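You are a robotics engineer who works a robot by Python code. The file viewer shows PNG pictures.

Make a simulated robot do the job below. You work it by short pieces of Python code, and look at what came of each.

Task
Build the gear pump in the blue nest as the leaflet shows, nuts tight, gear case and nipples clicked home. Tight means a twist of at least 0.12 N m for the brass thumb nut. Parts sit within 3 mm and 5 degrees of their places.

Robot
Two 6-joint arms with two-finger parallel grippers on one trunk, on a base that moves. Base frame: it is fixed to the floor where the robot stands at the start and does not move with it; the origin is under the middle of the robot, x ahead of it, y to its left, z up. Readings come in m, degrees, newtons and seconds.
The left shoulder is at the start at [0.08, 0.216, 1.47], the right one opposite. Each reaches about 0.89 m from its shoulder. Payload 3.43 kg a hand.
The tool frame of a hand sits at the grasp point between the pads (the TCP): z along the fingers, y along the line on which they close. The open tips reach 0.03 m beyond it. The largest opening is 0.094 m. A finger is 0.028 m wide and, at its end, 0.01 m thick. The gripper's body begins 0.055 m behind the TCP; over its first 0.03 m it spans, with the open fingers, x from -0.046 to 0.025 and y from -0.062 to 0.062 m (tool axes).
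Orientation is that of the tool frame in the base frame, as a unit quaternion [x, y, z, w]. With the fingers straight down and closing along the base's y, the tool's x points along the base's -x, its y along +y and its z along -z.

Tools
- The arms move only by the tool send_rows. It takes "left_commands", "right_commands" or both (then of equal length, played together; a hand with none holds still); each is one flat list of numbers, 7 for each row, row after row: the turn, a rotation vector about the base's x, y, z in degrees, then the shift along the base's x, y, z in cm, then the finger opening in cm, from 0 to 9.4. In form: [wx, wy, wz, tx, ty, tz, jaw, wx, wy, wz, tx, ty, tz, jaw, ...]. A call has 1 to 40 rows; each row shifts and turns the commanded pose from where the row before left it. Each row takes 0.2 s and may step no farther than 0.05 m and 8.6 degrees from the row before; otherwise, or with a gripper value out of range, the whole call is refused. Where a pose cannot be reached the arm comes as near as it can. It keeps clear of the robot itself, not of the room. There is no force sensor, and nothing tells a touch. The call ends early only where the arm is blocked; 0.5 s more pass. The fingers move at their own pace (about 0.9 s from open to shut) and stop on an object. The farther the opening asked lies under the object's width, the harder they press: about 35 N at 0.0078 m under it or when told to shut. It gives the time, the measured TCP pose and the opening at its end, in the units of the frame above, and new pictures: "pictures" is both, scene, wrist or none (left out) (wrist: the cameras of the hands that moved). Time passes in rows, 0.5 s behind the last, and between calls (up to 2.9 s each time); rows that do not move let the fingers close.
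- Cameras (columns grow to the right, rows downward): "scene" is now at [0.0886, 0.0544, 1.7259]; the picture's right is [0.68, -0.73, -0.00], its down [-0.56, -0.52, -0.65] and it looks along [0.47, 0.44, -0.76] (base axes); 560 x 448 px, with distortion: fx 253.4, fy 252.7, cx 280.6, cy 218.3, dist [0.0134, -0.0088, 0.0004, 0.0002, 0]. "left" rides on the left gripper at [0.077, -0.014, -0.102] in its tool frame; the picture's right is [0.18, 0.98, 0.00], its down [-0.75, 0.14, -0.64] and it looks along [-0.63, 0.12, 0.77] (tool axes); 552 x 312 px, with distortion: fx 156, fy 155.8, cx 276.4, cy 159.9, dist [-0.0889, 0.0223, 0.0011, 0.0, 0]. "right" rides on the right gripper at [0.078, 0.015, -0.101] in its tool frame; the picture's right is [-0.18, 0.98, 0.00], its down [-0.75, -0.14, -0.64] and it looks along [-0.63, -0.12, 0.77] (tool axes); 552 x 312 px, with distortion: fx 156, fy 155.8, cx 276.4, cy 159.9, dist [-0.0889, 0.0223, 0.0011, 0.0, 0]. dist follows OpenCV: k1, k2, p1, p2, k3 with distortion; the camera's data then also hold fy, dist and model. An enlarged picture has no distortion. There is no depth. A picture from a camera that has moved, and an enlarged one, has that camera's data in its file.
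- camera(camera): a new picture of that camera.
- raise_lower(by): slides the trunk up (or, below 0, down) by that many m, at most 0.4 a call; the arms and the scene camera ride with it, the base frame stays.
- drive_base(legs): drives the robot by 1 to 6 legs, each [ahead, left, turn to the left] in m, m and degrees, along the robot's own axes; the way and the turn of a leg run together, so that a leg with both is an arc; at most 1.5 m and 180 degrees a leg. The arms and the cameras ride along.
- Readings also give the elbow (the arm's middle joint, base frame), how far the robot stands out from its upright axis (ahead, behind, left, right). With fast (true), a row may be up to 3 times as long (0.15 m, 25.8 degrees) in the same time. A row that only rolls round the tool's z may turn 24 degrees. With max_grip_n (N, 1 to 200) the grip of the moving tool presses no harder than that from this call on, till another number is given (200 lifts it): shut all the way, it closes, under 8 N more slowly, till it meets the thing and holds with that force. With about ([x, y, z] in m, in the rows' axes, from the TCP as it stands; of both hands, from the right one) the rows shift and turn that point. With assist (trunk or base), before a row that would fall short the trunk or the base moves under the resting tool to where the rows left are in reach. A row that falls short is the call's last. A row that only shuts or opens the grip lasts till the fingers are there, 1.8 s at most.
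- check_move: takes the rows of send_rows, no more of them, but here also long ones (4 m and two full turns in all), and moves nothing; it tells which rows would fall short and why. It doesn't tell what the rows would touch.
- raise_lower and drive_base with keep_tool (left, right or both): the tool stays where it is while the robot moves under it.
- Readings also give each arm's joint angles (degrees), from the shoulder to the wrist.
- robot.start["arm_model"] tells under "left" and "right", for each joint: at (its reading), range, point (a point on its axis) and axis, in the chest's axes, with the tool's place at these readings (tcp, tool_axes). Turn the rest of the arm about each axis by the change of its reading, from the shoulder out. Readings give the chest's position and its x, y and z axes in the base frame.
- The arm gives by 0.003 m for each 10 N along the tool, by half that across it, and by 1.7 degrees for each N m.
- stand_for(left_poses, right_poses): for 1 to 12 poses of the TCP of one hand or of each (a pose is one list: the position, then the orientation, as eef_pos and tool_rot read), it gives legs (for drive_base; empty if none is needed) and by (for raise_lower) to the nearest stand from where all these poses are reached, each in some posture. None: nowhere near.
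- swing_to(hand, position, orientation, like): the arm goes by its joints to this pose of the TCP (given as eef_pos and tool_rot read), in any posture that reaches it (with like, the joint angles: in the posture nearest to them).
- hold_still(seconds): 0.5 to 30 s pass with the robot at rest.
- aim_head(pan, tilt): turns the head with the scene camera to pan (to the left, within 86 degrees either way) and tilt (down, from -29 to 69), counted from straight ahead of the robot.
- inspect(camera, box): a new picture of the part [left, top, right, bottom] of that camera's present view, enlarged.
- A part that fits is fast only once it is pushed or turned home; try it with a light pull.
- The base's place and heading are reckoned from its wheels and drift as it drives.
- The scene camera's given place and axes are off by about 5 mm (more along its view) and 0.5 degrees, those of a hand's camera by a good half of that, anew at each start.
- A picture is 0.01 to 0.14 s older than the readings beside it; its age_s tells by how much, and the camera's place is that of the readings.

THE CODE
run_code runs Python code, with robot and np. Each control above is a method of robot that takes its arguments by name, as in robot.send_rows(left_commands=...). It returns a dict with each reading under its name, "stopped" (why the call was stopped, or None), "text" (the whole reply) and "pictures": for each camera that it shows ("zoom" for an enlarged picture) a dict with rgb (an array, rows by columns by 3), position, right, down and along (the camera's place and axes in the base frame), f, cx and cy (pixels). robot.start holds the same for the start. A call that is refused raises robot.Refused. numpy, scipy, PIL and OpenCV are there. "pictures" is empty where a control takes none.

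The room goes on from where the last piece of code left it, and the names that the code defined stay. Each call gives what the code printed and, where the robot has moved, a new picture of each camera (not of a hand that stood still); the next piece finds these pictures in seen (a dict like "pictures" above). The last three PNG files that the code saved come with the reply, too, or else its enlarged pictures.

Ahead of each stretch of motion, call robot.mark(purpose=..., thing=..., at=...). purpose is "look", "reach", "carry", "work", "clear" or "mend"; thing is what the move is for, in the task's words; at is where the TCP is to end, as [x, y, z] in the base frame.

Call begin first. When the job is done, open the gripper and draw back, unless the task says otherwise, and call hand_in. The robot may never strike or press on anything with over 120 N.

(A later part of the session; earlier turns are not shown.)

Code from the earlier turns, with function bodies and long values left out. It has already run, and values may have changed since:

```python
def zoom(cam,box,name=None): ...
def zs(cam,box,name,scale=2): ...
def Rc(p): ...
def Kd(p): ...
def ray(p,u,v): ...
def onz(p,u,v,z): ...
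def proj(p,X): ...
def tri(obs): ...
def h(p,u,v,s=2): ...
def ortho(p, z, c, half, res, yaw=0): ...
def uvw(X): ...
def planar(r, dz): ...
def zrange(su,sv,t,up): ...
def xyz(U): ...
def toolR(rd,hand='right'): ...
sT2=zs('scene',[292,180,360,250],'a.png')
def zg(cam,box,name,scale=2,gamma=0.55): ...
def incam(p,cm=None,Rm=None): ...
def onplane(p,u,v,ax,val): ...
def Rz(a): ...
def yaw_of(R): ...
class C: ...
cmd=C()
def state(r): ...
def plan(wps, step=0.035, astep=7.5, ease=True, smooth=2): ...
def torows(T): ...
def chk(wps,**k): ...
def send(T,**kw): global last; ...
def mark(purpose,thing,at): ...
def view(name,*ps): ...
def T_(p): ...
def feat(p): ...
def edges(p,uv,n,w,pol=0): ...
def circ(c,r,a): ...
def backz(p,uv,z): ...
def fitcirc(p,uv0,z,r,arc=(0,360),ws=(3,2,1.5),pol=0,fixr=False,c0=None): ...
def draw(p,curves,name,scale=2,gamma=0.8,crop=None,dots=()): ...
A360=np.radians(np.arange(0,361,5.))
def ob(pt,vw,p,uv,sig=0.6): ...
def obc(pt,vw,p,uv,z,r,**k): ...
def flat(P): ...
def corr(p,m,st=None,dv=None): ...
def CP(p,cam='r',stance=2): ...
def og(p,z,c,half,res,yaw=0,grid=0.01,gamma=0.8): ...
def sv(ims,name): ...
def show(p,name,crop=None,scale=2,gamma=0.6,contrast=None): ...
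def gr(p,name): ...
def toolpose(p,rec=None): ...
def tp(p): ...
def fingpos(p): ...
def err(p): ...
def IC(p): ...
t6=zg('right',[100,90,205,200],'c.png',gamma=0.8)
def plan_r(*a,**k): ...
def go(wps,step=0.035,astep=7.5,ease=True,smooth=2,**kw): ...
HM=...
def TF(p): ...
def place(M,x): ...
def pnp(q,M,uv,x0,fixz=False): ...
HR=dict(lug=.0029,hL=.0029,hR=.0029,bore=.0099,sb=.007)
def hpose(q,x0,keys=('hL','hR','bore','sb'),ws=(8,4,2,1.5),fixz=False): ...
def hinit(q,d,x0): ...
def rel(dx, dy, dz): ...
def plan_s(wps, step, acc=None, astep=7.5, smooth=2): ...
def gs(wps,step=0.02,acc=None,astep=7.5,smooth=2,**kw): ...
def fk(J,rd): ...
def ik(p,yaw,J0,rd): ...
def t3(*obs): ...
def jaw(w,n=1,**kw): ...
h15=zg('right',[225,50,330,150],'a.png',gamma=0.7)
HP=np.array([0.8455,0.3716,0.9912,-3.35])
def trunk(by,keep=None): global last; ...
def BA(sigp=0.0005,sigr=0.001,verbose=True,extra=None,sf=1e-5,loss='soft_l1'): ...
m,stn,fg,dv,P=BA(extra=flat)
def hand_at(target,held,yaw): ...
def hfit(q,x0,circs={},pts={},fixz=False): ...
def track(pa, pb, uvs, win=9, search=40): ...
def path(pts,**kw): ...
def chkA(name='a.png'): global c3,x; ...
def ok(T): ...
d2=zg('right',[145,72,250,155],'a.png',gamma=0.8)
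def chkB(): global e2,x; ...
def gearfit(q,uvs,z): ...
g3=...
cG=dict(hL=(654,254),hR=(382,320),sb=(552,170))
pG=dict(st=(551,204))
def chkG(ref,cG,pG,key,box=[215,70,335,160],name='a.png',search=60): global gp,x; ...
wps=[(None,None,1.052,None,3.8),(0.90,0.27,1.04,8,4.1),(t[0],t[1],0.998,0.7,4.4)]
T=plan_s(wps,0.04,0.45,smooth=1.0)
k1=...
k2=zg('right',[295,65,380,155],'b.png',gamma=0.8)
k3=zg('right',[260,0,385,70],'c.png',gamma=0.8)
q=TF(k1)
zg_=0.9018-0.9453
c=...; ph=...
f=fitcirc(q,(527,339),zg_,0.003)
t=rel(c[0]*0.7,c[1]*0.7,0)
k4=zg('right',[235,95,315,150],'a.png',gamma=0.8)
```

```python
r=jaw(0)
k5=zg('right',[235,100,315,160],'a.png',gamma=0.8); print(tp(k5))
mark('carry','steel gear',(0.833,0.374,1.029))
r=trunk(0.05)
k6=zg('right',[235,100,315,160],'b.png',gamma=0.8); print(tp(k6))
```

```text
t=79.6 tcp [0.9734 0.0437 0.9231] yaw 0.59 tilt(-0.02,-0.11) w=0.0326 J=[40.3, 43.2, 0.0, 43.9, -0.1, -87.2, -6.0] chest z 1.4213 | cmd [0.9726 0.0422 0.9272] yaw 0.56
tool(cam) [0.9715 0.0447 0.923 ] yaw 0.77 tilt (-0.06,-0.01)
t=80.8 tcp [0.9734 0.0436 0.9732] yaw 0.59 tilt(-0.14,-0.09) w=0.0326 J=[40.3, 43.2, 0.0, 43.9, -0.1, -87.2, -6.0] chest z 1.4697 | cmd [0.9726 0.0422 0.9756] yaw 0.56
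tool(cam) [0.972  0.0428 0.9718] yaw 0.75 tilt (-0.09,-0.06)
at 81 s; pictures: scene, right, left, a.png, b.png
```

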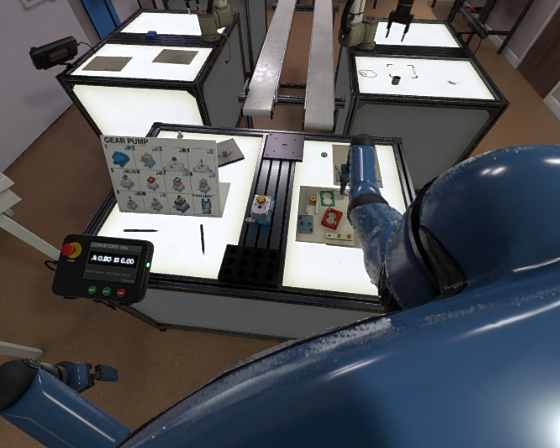

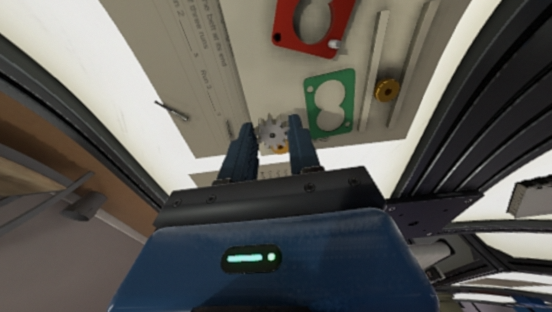

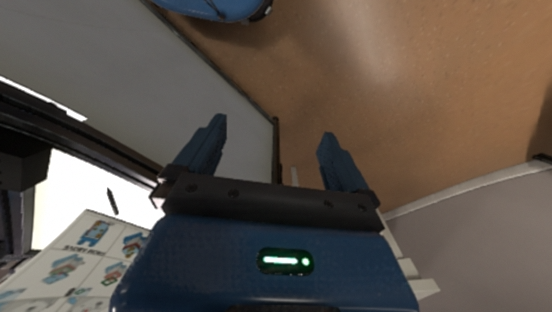

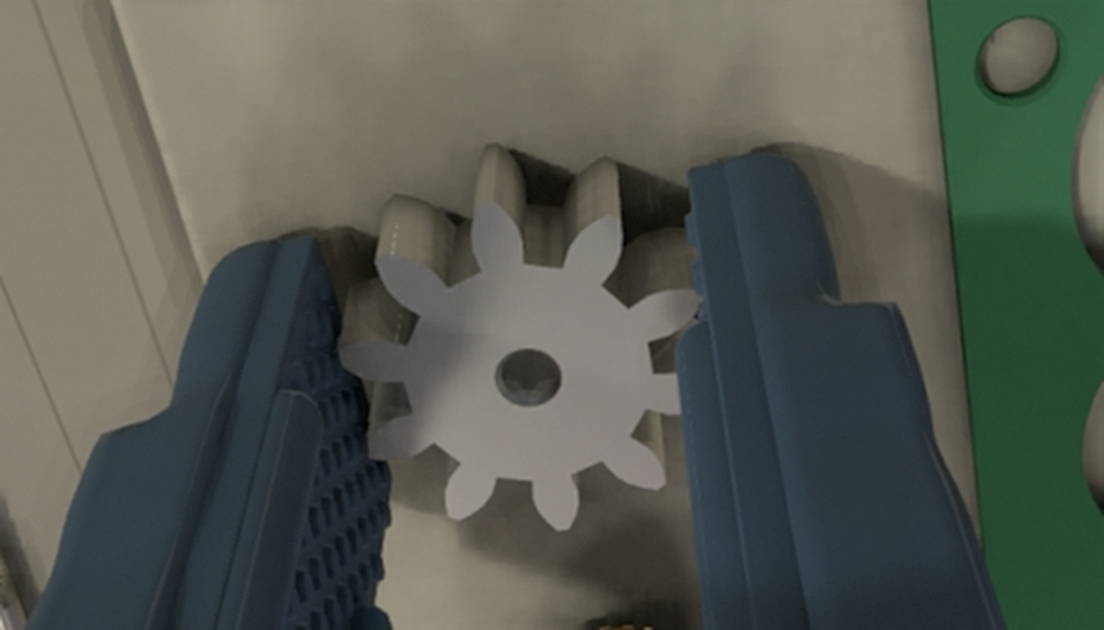

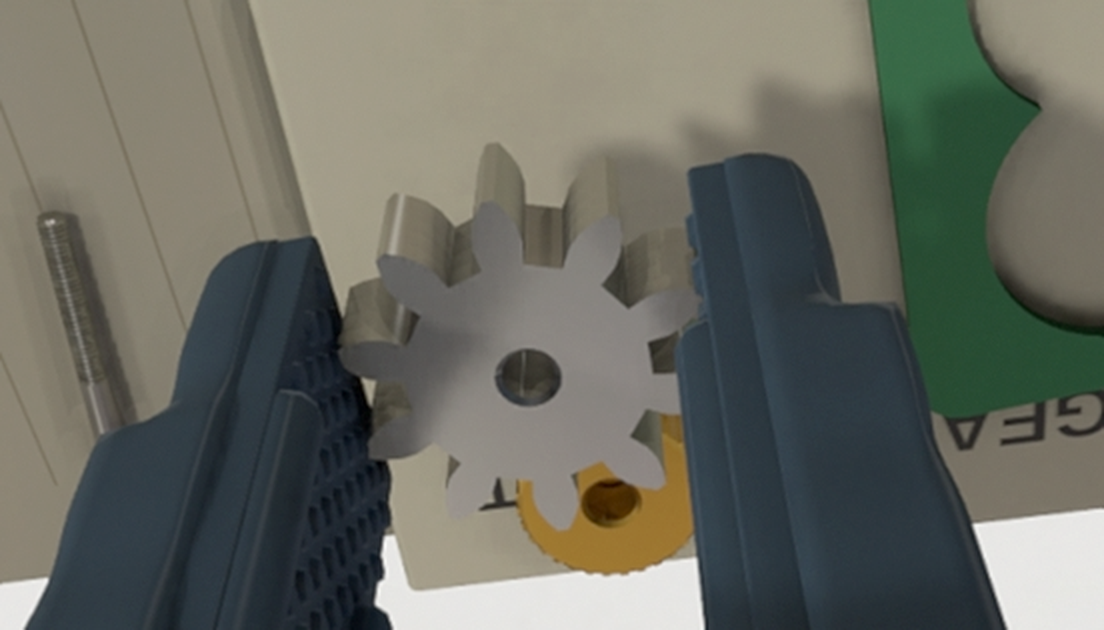

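```python
q=TF(k5); zg_=-0.0213
c,rt,ph=gearfit(q,[(488,202),(616,216),(663,486),(565,530),(453,518),(372,453),(340,353),(378,258)],zg_)
f=fitcirc(q,(528,377),zg_,0.003); print(f['c'],f['r'])
HELD=(c+f['c'][:2])/2
yaw=-3.3-ph
stub=place(HM['sb'],HP)[0]
t=hand_at(stub,HELD,yaw)+np.array([0.0005,-0.0002])
wps=[(0.93,0.12,1.0,0),(0.86,0.29,1.05,yaw),(t[0],t[1],1.060,yaw),(t[0],t[1],1.0485,yaw)]
T=plan_s(wps,0.035,0.35,smooth=1.0)
T=np.vstack([T,T[-1]])
if ok(T):
    r=send(T)
    k7=zg('right',[215,70,335,165],'a.png',gamma=0.7); print(tp(k7))
    s6=zg('scene',[248,192,280,222],'b.png',gamma=0.6)
```

```text
gear centre [-0.0006  0.0004] tip r 0.0175 phase -0.4 res 0.0002
[-0.0006  0.0001 -0.0213] 0.003013111512890992
t=83.9 tcp [0.8352 0.376  1.0456] yaw -3.02 tilt(0.14,0.08) w=0.0326 J=[3.2, 30.6, 0.0, 79.7, 0.0, -110.1, 34.7] chest z 1.4698 | cmd [0.8342 0.3738 1.0485] yaw -2.94
tool(cam) [0.8332 0.3757 1.0457] yaw -2.85 tilt (0.14,0.06)
at 84 s; pictures: scene, right, a.png, b.png
```

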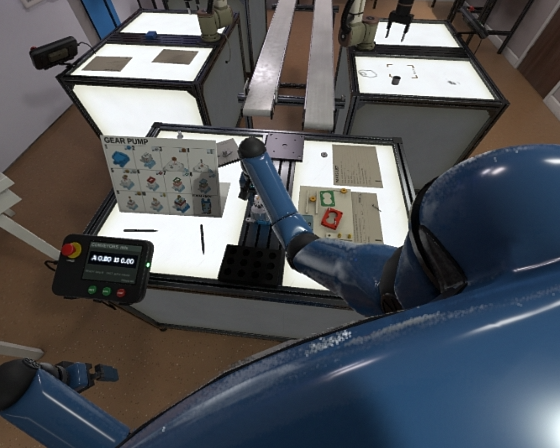

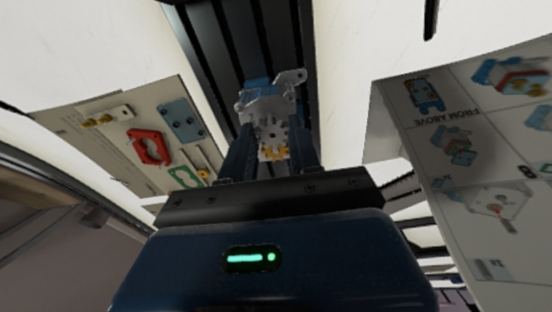

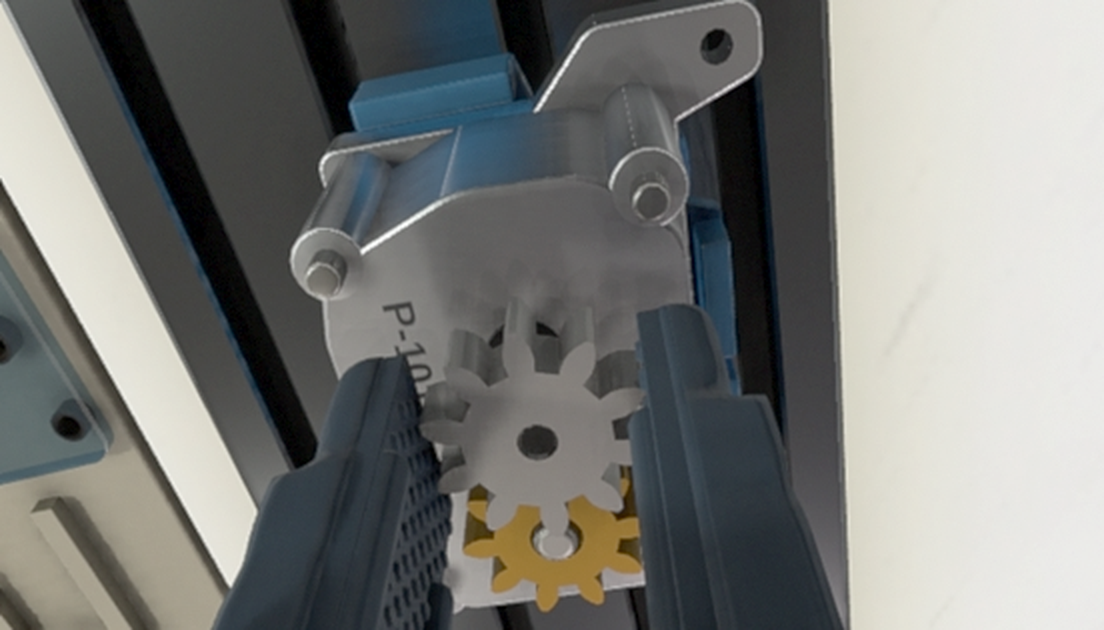

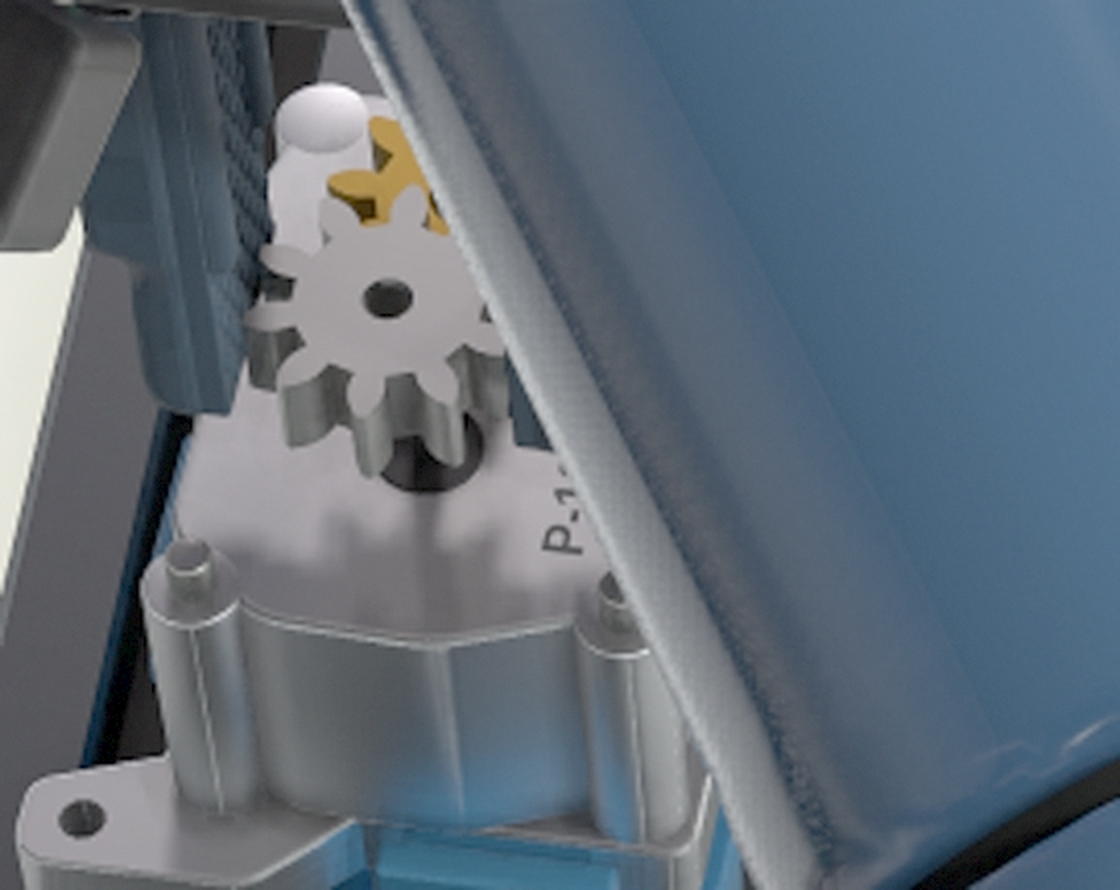

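```python
cmd.p[2]-=0.0028
# rescale the housing model (its depth read 0.8 mm too far) and recalibrate the pins from the clear picture
for k in HM: HM[k]=HM[k]*0.9945
HR['bore']=0.00995
q=TF(h15); x15,e=hpose(q,[0.001,0.001,-0.055,0]); print(x15,e)
def tomodel(X,x): return Rz(-x[3])@(X-x[:3])
HR.update(pNL=0.0025,pNR=0.0025,pFR=0.0025,colNL=0.006,colNR=0.006,st=0.002)
HM['colNL']=HM['pNL']*[1,1,0]; HM['colNR']=HM['pNR']*[1,1,0]
ARC=dict(colNL=(90,270),colNR=(90,270))
for k in ('pNL','pNR','lug','colNL','colNR','st'):
    c0=place(HM[k],x15)[0]; f=fitcirc(q,None,c0[2],HR[k],c0=c0,ws=(2.5,1.5,1.5),arc=ARC.get(k,(0,360))); mm=tomodel(f['c'],x15); print(k,'%.4f'%f['r'],'%.2f'%f['res'],(mm-HM[k])*1000); HM[k]=mm; HR[k]=f['r']
def hauto(q,x0,keys,ws=(6,3,1.5),fixz=False,show=None):
    x=np.array(x0,float)
    for it in range(2):
        uv=[];cv=[]
        for k in keys:
            c=place(HM[k],x)[0]; a=ARC.get(k,(0,360)); a=(a[0]+x[3],a[1]+x[3])
            f=fitcirc(q,None,c[2],HR[k],c0=c,ws=ws if it==0 else (1.5,1.5),fixr=True,arc=a); uv.append(f['uv']); cv.append(circ(f['c'],HR[k],A360))
        x,e=pnp(q,np.array([HM[k] for k in keys]),np.array(uv),x,fixz)
    if show: draw(q,cv,show,gamma=.7)
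    print('housing',x,'res %.2f'%e); return x
q=TF(k7); x=hinit(q,dict(pNL=(650,202),pNR=(322,279),lug=(716,46)),[0.012,-0.003,-0.051,0]); print(x)
x=hauto(q,x,('pNL','pNR','lug','colNL','colNR'),ws=(2,1.5),show='a.png')
print('stub top',place(HM['st'],x)[0],'base',place(HM['sb'],x)[0],'held',HELD)
f=fitcirc(q,None,x[2],HR['sb'],c0=place(HM['sb'],x)[0],arc=[(160,185),(205,225)],fixr=True); print('ring',f['c'])
gearfit(q,[(464,549),(495,592),(546,610),(600,603)][:4]+[(467,505)],x[2]+0.012); print(place(HM['bore'],x))
```

```text
[-0.0001  0.0017 -0.0539  0.081 ] 0.09632003664614786
pNL 0.0022 0.10 [-0.096  -0.1052  0.    ]
pNR 0.0026 0.16 [-0.2175  0.4039 -0.    ]
lug 0.0027 0.07 [-0.0738 -0.0094 -0.    ]
colNL 0.0062 0.07 [ 0.012  -0.0937  0.    ]
colNR 0.0062 0.08 [0.0406 0.085  0.    ]
st 0.0019 0.17 [-0.4316  0.0598  0.    ]
[ 0.0126 -0.0049 -0.051  -0.7877]
housing [ 0.0127 -0.0048 -0.0513 -0.8685] res 0.27
stub top [-0.0001 -0.0026 -0.0366] base [ 0.0003 -0.0027 -0.0511] held [-0.0006  0.0002]
ring [-0.     -0.0018 -0.0513]
gear centre [ 0.0304 -0.0026] tip r 0.0176 phase 17.3 res 0.0001
[[ 0.0302 -0.0031 -0.0514]]
at 84 s; pictures: a.png
```

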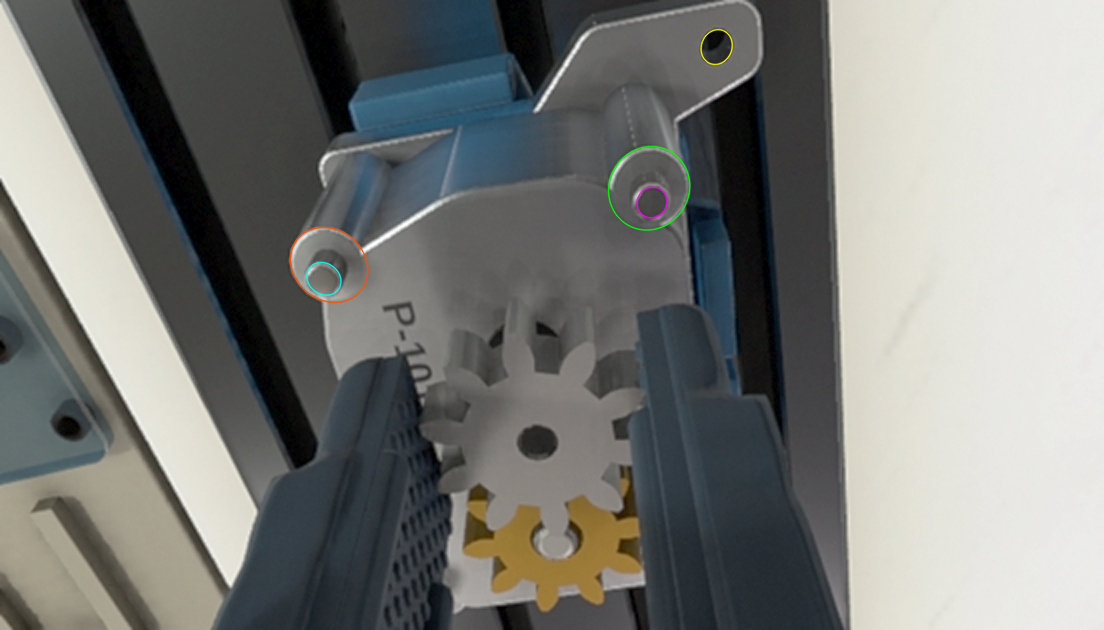

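```python
def look(keys=('pNL','pNR','lug','colNL','colNR'),d=(0,0,0),box=[215,65,335,160],name='a.png'):
    global x,gp
    gp=zoom('right',box); print(tp(gp))
    x=hauto(TF(gp),x-np.r_[np.array(d)/1000,0],keys,show=name); return x
r=path([(0.4,-1.0,-0.7),(0.6,-1.7,-1.5),(0.6,-1.7,-1.5)])
x=look(d=(0.6,-2.4,-1.5)); print('stub',place(HM['sb'],x)[0],'held',HELD)
```

```text
t=84.6 tcp [0.8355 0.3752 1.0454] yaw -3.02 tilt(0.14,0.08) w=0.0326 J=[3.5, 30.4, 0.0, 79.8, 0.0, -110.1, 34.4] chest z 1.4698 | cmd [0.8347 0.3721 1.0442] yaw -2.94
tool(cam) [0.8337 0.3747 1.0454] yaw -2.90 tilt (0.15,0.05)
housing [ 0.0122 -0.0026 -0.0507 -0.8886] res 0.22
stub [-0.0002 -0.0004 -0.0505] held [-0.0006  0.0002]
at 85 s; pictures: scene, a.png
```

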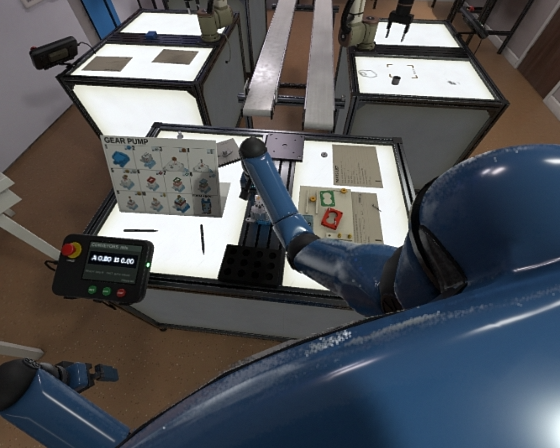

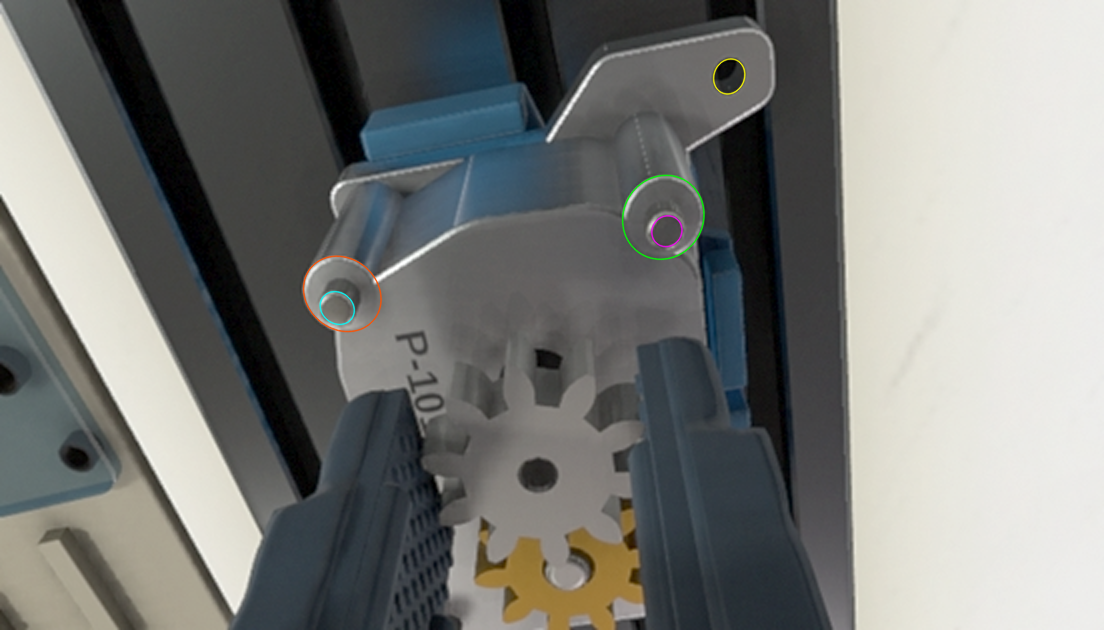

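```python
r=path([(0.2,-0.2,-1.5),(0.25,-0.3,-3),(0.25,-0.3,-4.5),(0.25,-0.3,-6.5)])
x=look(d=(0.25,-0.3,-5)); print('stub',place(HM['sb'],x)[0],'held',HELD)
```

```text
t=85.8 tcp [0.8345 0.373  1.0379] yaw -2.91 tilt(0.14,0.08) w=0.0326 J=[3.6, 30.1, 0.0, 79.0, 0.1, -109.0, 34.3] chest z 1.4697 | cmd [0.835  0.3717 1.0377] yaw -2.94
tool(cam) [0.834  0.3723 1.0386] yaw -2.84 tilt (0.08,0.13)
housing [ 0.012  -0.0019 -0.0433 -0.857 ] res 0.45
stub [-0.0004  0.0002 -0.0431] held [-0.0006  0.0002]
at 86 s; pictures: scene, right, a.png
```

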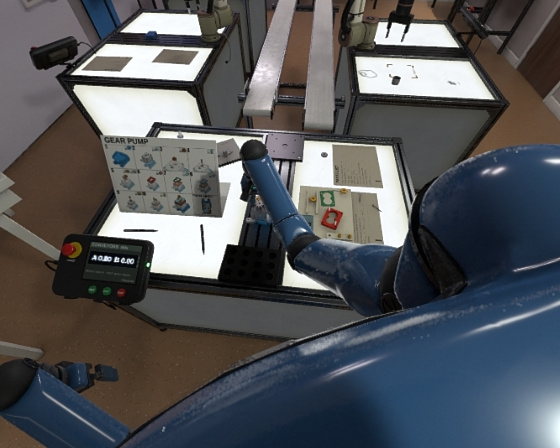

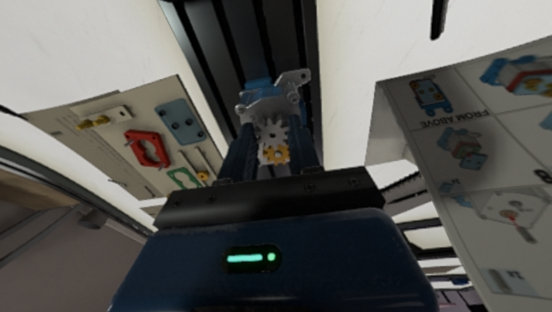

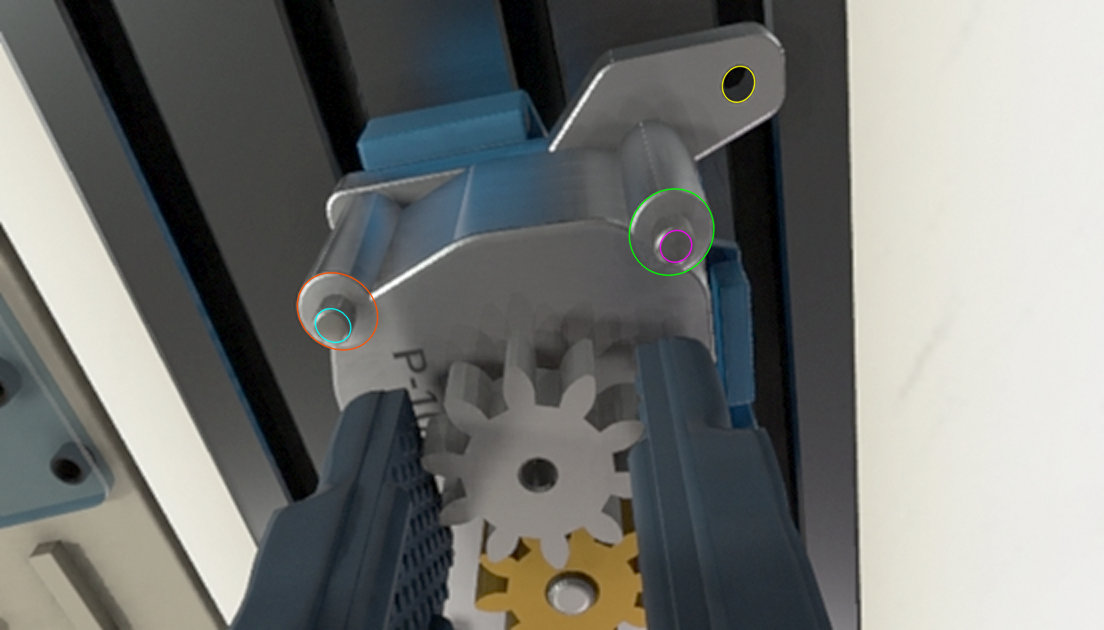

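```python
r=path([(0.1,0.1,-2.5),(0.1,0.2,-5.3),(0.1,0.2,-7.8),(0.1,0.2,-9.4)])
x=look(d=(0,0,-9.4)); print('stub',place(HM['sb'],x)[0],'held',HELD)
mark('clear','steel gear',cmd.p+[0,0,0.02])
r=jaw(4.0)
k8=zg('right',[235,105,315,180],'b.png',gamma=0.7)
```

```text
t=86.8 tcp [0.8362 0.3741 1.0302] yaw -2.91 tilt(0.14,0.08) w=0.0326 J=[3.6, 29.8, 0.0, 77.9, 0.1, -107.6, 34.3] chest z 1.4697 | cmd [0.8351 0.3719 1.0283] yaw -2.94
tool(cam) [0.8337 0.3722 1.0288] yaw -2.94 tilt (-0.04,0.12)
housing [ 0.0122 -0.0017 -0.0349 -0.7232] res 0.65
stub [-0.0002  0.0004 -0.0347] held [-0.0006  0.0002]
t=87.5 tcp [0.8364 0.374  1.0299] yaw -3.02 tilt(0.03,0.11) w=0.0395 J=[3.6, 29.8, 0.0, 77.8, 0.1, -107.5, 34.3] chest z 1.4697 | cmd [0.8351 0.3719 1.0283] yaw -2.94
at 88 s; pictures: scene, right, a.png, b.png
```

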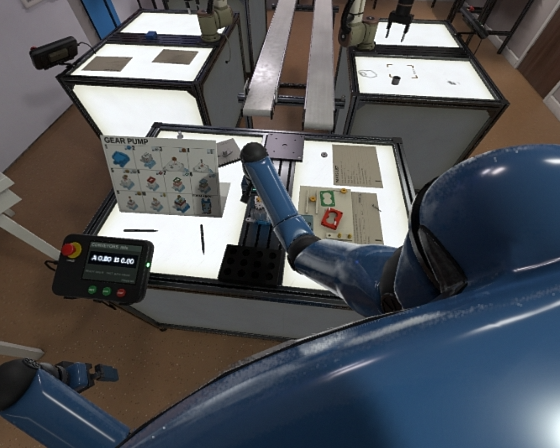

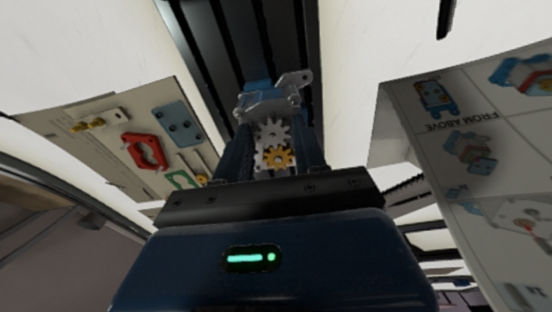

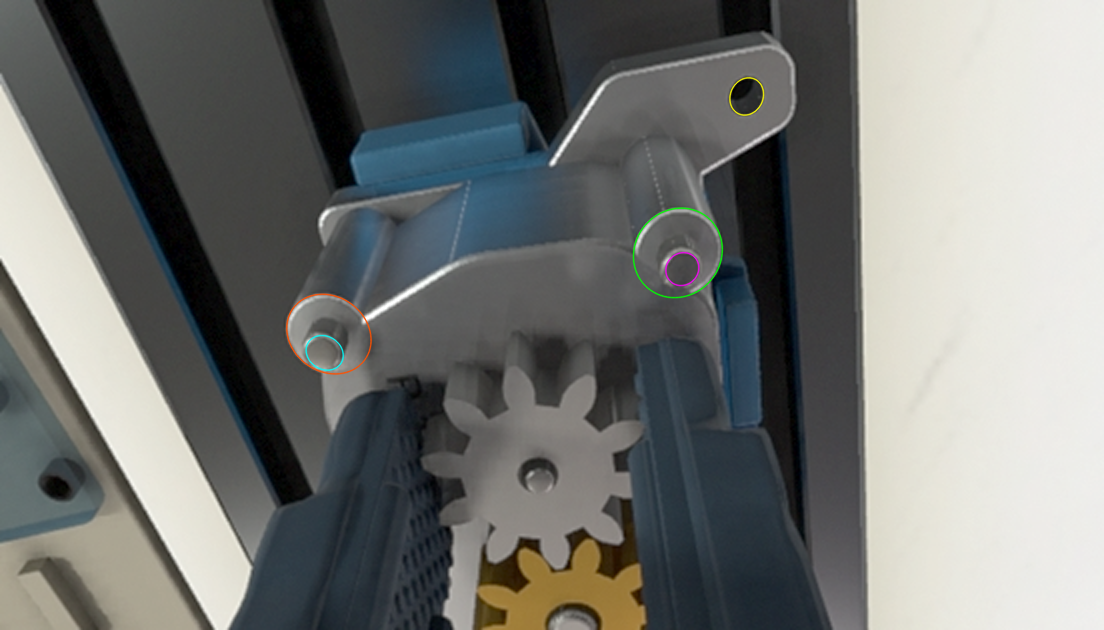

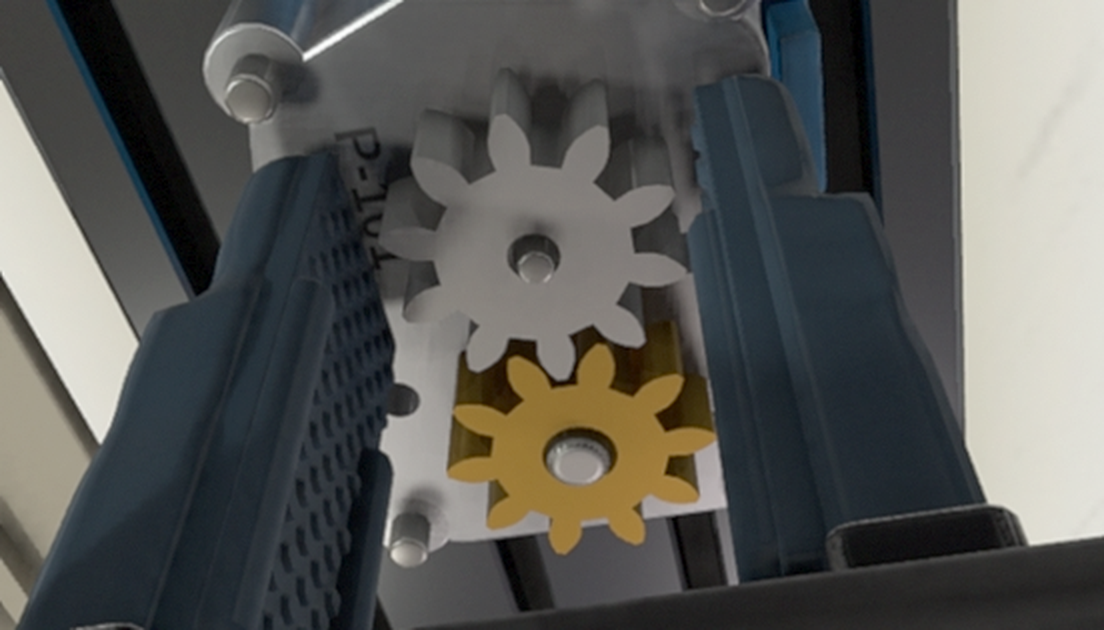

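```python
q=TF(k8); xx=look(name='b.png'); zt=xx[2]+0.012
gearfit(q,[(503,114),(605,127),(673,190),(687,273),(641,346),(563,380),(473,372),(404,314),(380,239),(414,163)],zt); print(place(HM['sb'],xx))
gearfit(q,[(513,357),(603,343),(683,376),(715,436),(698,499),(640,544),(563,553),(488,528),(447,473),(453,409)],zt); print(place(HM['bore'],xx))
q=CP(d2); zr=0.9022
RH={}
for k,uv in dict(FR=(275,157),NR=(803,242),NL=(828,545)).items():
    f=fitcirc(q,uv,zr,0.0041); RH[k]=f['c']; print(k,f['c'],f['r'],f['res'],P['r'+k])
def rigid(A,B):  # B ~ R A + t (2D)
    A=np.array(A)[:,:2];B=np.array(B)[:,:2]; a=A-A.mean(0); b=B-B.mean(0); th=np.arctan2((a[:,0]*b[:,1]-a[:,1]*b[:,0]).sum(),(a*b).sum()); R=Rz(np.degrees(th))[:2,:2]; t=B.mean(0)-R@A.mean(0)
    return t,np.degrees(th),(B-A@R.T-t),np.sqrt((b*b).sum()/(a*a).sum())
ks=('FR','NR','NL')
for src in (RH,{k:P['r'+k] for k in ks}):
    t,th,res,sc=rigid([HM['p'+k] for k in ks],[src[k] for k in ks]); print(t,th,res*1000,sc)
RP=np.r_[t,zr,th]
sv([og(q,zr,RP[:2],[0.05,0.04],0.00014,RP[3],grid=0.005),og(CP(sT2,'s'),zr,RP[:2],[0.05,0.04],0.00014,RP[3],grid=0.005)],'a.png')
```

```text
tool(cam) [0.834  0.3721 1.0285] yaw -2.97 tilt (0.00,0.09)
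housing [ 0.0117 -0.0017 -0.0344 -0.8822] res 0.31
gear centre [-0.0003  0.0004] tip r 0.0176 phase -0.5 res 0.0003
[[-0.0007  0.0004 -0.0342]]
gear centre [0.0296 0.0001] tip r 0.0177 phase 17.3 res 0.0002
[[ 0.0292 -0.     -0.0344]]
FR [0.8999 0.0606 0.9022] 0.0038796326185226077 0.14065177436243254 [0.8988 0.0602 0.9022]
NR [0.8344 0.0859 0.9022] 0.003435706548878635 0.28888796501526814 [0.8333 0.0861 0.9023]
NL [0.8509 0.1354 0.9022] 0.0033220806228863244 0.32264065934771957 [0.8498 0.1357 0.9022]
[0.8754 0.0979] -21.22771134572475 [[-0.1041  0.238 ]
 [-0.1851 -0.3204]
 [ 0.2892  0.0824]] 0.9992119451811556
[0.8743 0.0979] -21.464202132383015 [[ 0.0235 -0.029 ]
 [-0.0938 -0.262 ]
 [ 0.0703  0.291 ]] 1.0033960915331512
at 88 s; pictures: b.png, a.png
```

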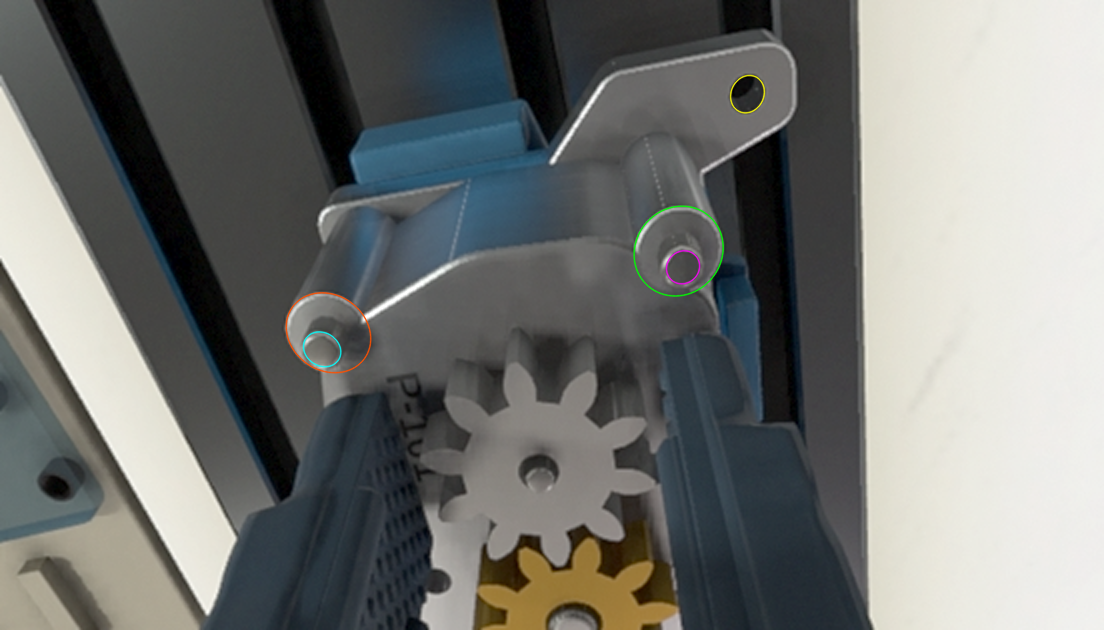

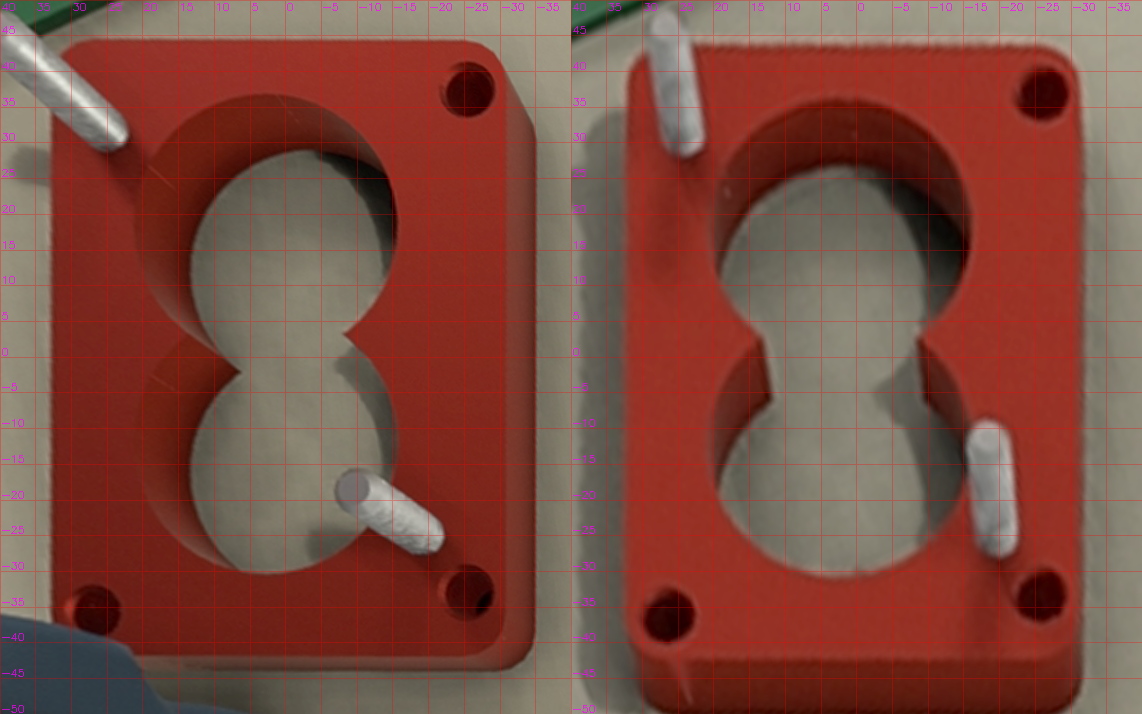

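```python
RP=np.array([0.8748,0.098,0.9022,-21.35])
t=place([0.0005,0.0005,0],RP)[0]
mark('reach','red gear case',(t[0],t[1],0.923))
wps=[(None,None,1.05,None,4.0),(0.85,0.29,1.043,-8,5.4),(t[0],t[1],0.97,-21.3,7.6),(t[0],t[1],0.945,-21.3,7.6)]
T=plan_s(wps,0.04,0.45,smooth=1.0)
if ok(T):
    r=send(T)
    m1=zg('right',[225,65,325,165],'a.png',gamma=0.7); print(tp(m1))
```

```text
t=90.0 tcp [0.878  0.098  0.9454] yaw -21.38 tilt(-0.06,0.15) w=0.0764 J=[35.1, 22.4, 0.0, 74.7, 0.0, -97.2, 21.2] chest z 1.4697 | cmd [0.8754 0.0983 0.945 ] yaw -21.30
tool(cam) [0.8771 0.0981 0.9461] yaw -21.34 tilt (-0.01,-0.04)
at 90 s; pictures: scene, right, a.png
```

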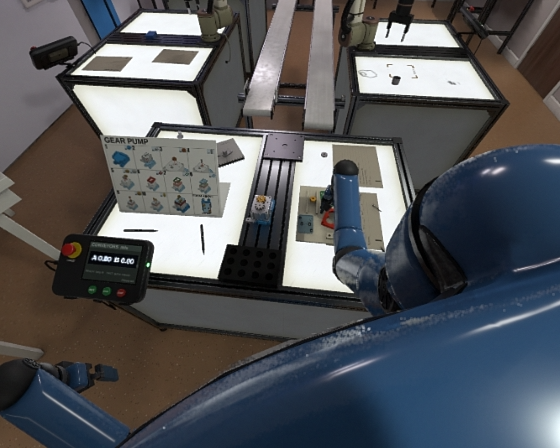

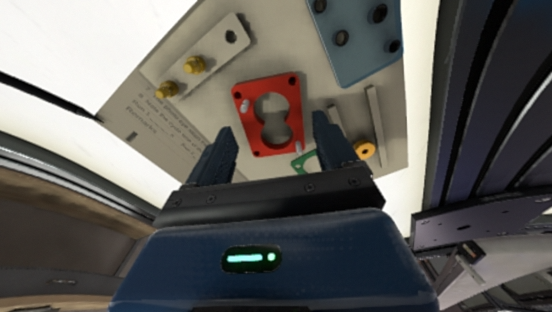

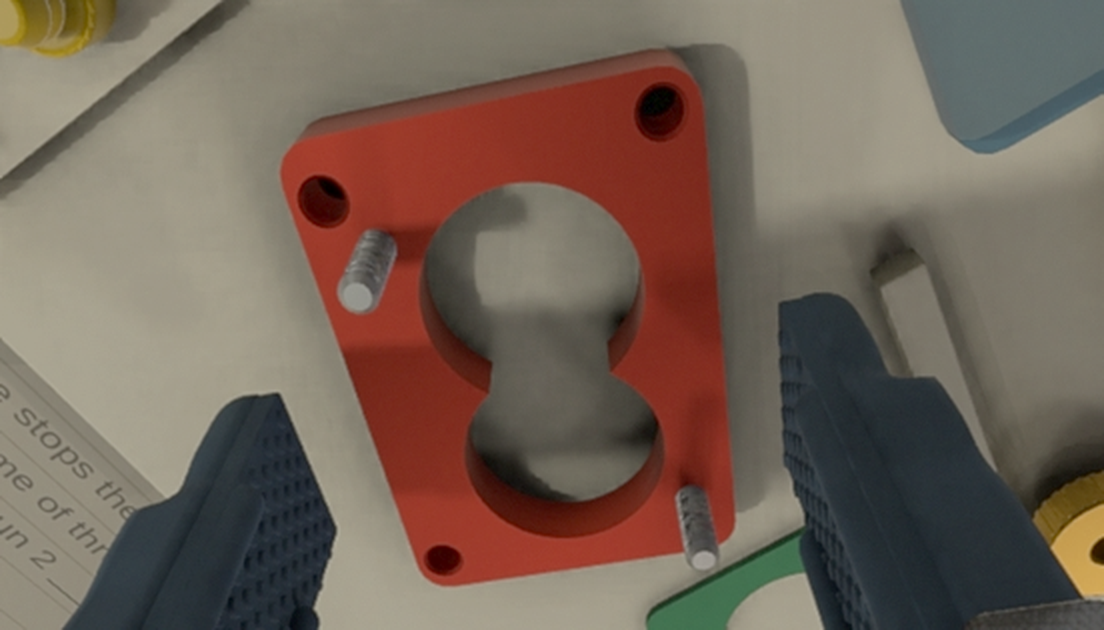

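```python
q=TF(m1); zr=0.9022-0.9455
F={}
for k,uv in dict(NL=(660,112),NR=(324,202),FR=(443,560)).items():
    f=fitcirc(q,uv,zr,0.0039,pol=1); F[k]=f['c']; print(k,f['c'],'%.4f %.2f'%(f['r'],f['res']))
t,th,res,sc=rigid([HM['p'+k] for k in ks],[F[k] for k in ks]); print(t,th,res*1000,sc)
xr=np.r_[t,zr,th]
for k,key,arc in [('bN','sb',(70,290)),('bF','bore',(-110,110))]:
    f=fitcirc(q,None,zr,0.0184,c0=place(HM[key],xr)[0],arc=arc,ws=(3,2,1.5)); F[k]=f['c']; print(k,tomodel(f['c'],xr)*1000,'%.4f %.2f'%(f['r'],f['res']),HM[key]*1000)
for nm,o in [('N',[(CP(m1),(357,296)),(CP(d2),(709,329)),(CP(t6),(281,329)),(CP(sT2,'s'),(682,531))]),('F',[(CP(m1),(703,560)),(CP(d2),(354,545)),(CP(k3),(769,401)),(CP(t6),(524,479)),(CP(sT2,'s'),(607,346))])]:
    X,e=t3(*o); print('stud',nm,X,e,tomodel(X,RP)*1000)
for uv in [(357,296),(703,560)]: print(tomodel(onz(*h(q,*uv),zr+0.0195),xr)*1000)
for uv in [(376,243),(690,495)]: print(tomodel(onz(*h(q,*uv),zr),xr)*1000)
```

```text
NL [-0.0393  0.0254 -0.0433] 0.0035 0.26
NR [-0.0365 -0.0261 -0.0433] 0.0038 0.10
FR [ 0.0335 -0.0266 -0.0433] 0.0037 0.11
[-0.0028 -0.0005] -0.10317778046748682 [[-0.2259  0.0641]
 [ 0.1353  0.0376]
 [ 0.0905 -0.1017]] 0.99590582260637
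bN [-12.7627   2.3672   0.    ] 0.0183 0.16 [-12.4364   1.926    0.1567]
bF [17.4792  2.1131  0.    ] 0.0182 0.05 [17.4937  1.9501 -0.0675]
stud N [0.8434 0.089  0.9211] [0.2 0.6 0.3 0.3] [-25.9272 -19.832   18.871 ]
stud F [0.9113 0.1095 0.9219] [0.4 0.9 0.7 0.3 0.4] [29.8031 23.9671 19.6904]
[-25.8087 -19.6396  19.5   ]
[30.3793 24.022  19.5   ]
[-26.3008 -19.6689   0.    ]
[29.9985 23.9261  0.    ]
at 90 s; pictures: none, as the robot has not moved
```

```python
RM={k:HM['p'+k]*[1,1,0] for k in ks}; RM.update(bN=np.array([-0.0126,0.0021,0]),bF=np.array([0.0175,0.0021,0]),sN=np.array([-0.0259,-0.0198,0.0194]),sF=np.array([0.0301,0.0240,0.0194]))
t=rel(-0.001,0,0); t[2]=0.9232
r=gs([(t[0],t[1],t[2]+0.01,-21.4,7.2),(t[0],t[1],t[2],-21.4,7.2)],step=0.01,acc=0.5,smooth=0)
r=jaw(0)
m2=zg('right',[215,70,335,180],'a.png',gamma=0.7); print(tp(m2))
```

```text
t=91.0 tcp [0.8747 0.0996 0.9237] yaw -21.38 tilt(-0.06,0.15) w=0.0721 J=[35.0, 22.1, 0.0, 71.2, 0.0, -93.5, 21.4] chest z 1.4697 | cmd [0.8745 0.0986 0.9232] yaw -21.40
t=92.3 tcp [0.8749 0.0999 0.9238] yaw -21.38 tilt(-0.11,0.04) w=0.0634 J=[34.9, 22.1, 0.0, 71.3, 0.0, -93.5, 21.4] chest z 1.4697 | cmd [0.8745 0.0986 0.9232] yaw -21.40
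tool(cam) [0.8736 0.0982 0.9251] yaw -21.38 tilt (-0.08,-0.00)
at 92 s; pictures: scene, right, a.png
```

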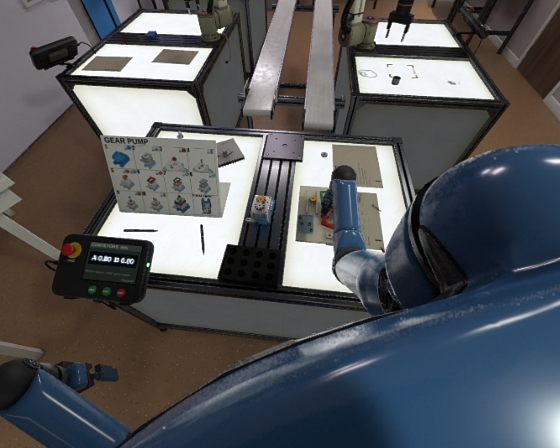

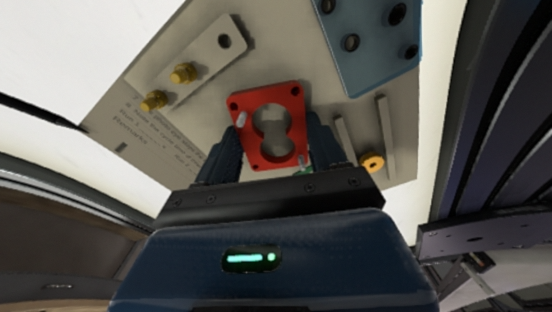

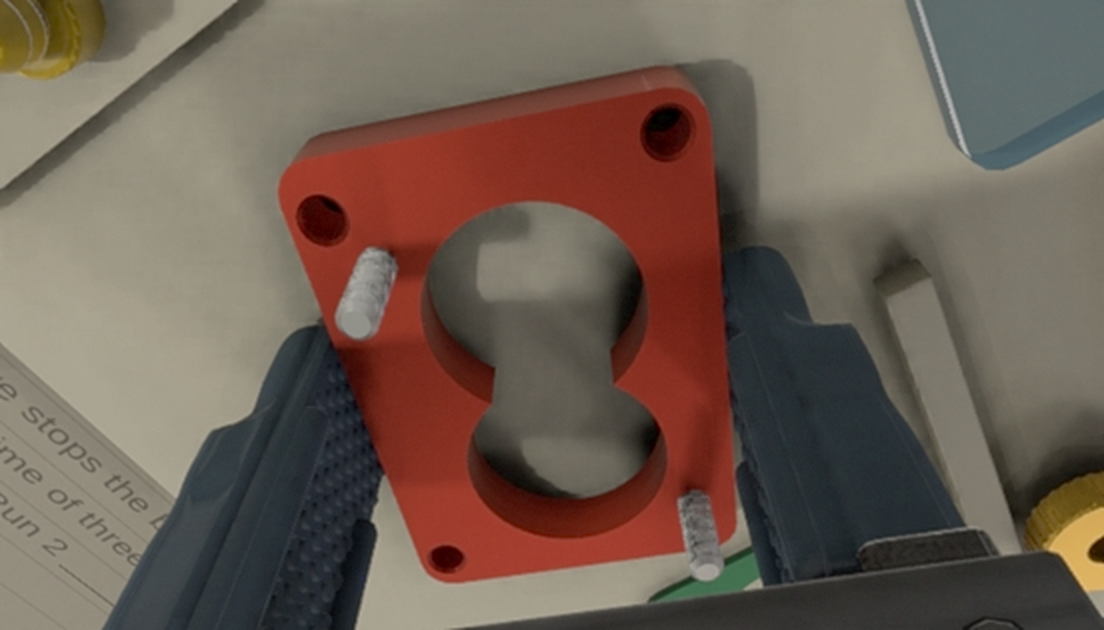

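```python
def mauto(q,M,RR,x0,keys,ws=(6,3,1.5),arcs={},pol={},fixz=False,show=None,label=''):
    x=np.array(x0,float)
    for it in range(2):
        uv=[];cv=[]
        for k in keys:
            c=place(M[k],x)[0]; a=arcs.get(k,(0,360)); a=[(b[0]+x[3],b[1]+x[3]) for b in (a if isinstance(a,list) else [a])]
            f=fitcirc(q,None,c[2],RR[k],c0=c,ws=ws if it==0 else (1.5,1.5),fixr=True,arc=a,pol=pol.get(k,0)); uv.append(f['uv']); cv.append(circ(f['c'],RR[k],A360))
        x,e=pnp(q,np.array([M[k] for k in keys]),np.array(uv),x,fixz)
    if show: draw(q,cv,show,gamma=.7)
    print(label,x,'res %.2f'%e); return x
RR=dict(NL=.0038,NR=.0038,FR=.0038,bN=.0183,bF=.0183,sN=.002,sF=.002); RA=dict(bN=(70,290),bF=(-110,110)); RPOL=dict(NL=1,NR=1,FR=1)
RK=('NL','NR','FR','bN','bF')
xr=mauto(TF(m2),RM,RR,[-0.0003,-0.0005,-0.0218,0],RK,arcs=RA,pol=RPOL,show='a.png',label='case')
yaw=-3.4-xr[3]
t=hand_at(HP,xr,yaw)+np.array([0.0008,-0.0003])
mark('carry','red gear case',(t[0],t[1],1.029))
wps=[(None,None,0.96),(0.87,0.25,1.045,-8),(t[0],t[1],1.058,yaw),(t[0],t[1],1.0465,yaw)]
T=plan_s(wps,0.03,0.35,smooth=1.0)
T=np.vstack([T,T[-1]])
if ok(T):
    r=send(T)
    m3=zg('right',[210,55,340,175],'b.png',gamma=0.7); print(tp(m3))
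    s7=zg('scene',[246,190,282,222],'c.png',gamma=0.6)
```

```text
case [-0.0002 -0.0004 -0.0216 -0.1878] res 0.68
t=95.6 tcp [0.8461 0.3722 1.0461] yaw -3.38 tilt(-0.11,0.03) w=0.0634 J=[4.4, 32.0, 0.0, 77.2, 0.2, -109.2, 34.0] chest z 1.4694 | cmd [0.8465 0.3717 1.0465] yaw -3.21
tool(cam) [0.8452 0.3711 1.0461] yaw -3.35 tilt (-0.06,0.09)
at 96 s; pictures: scene, right, a.png, b.png, c.png
```

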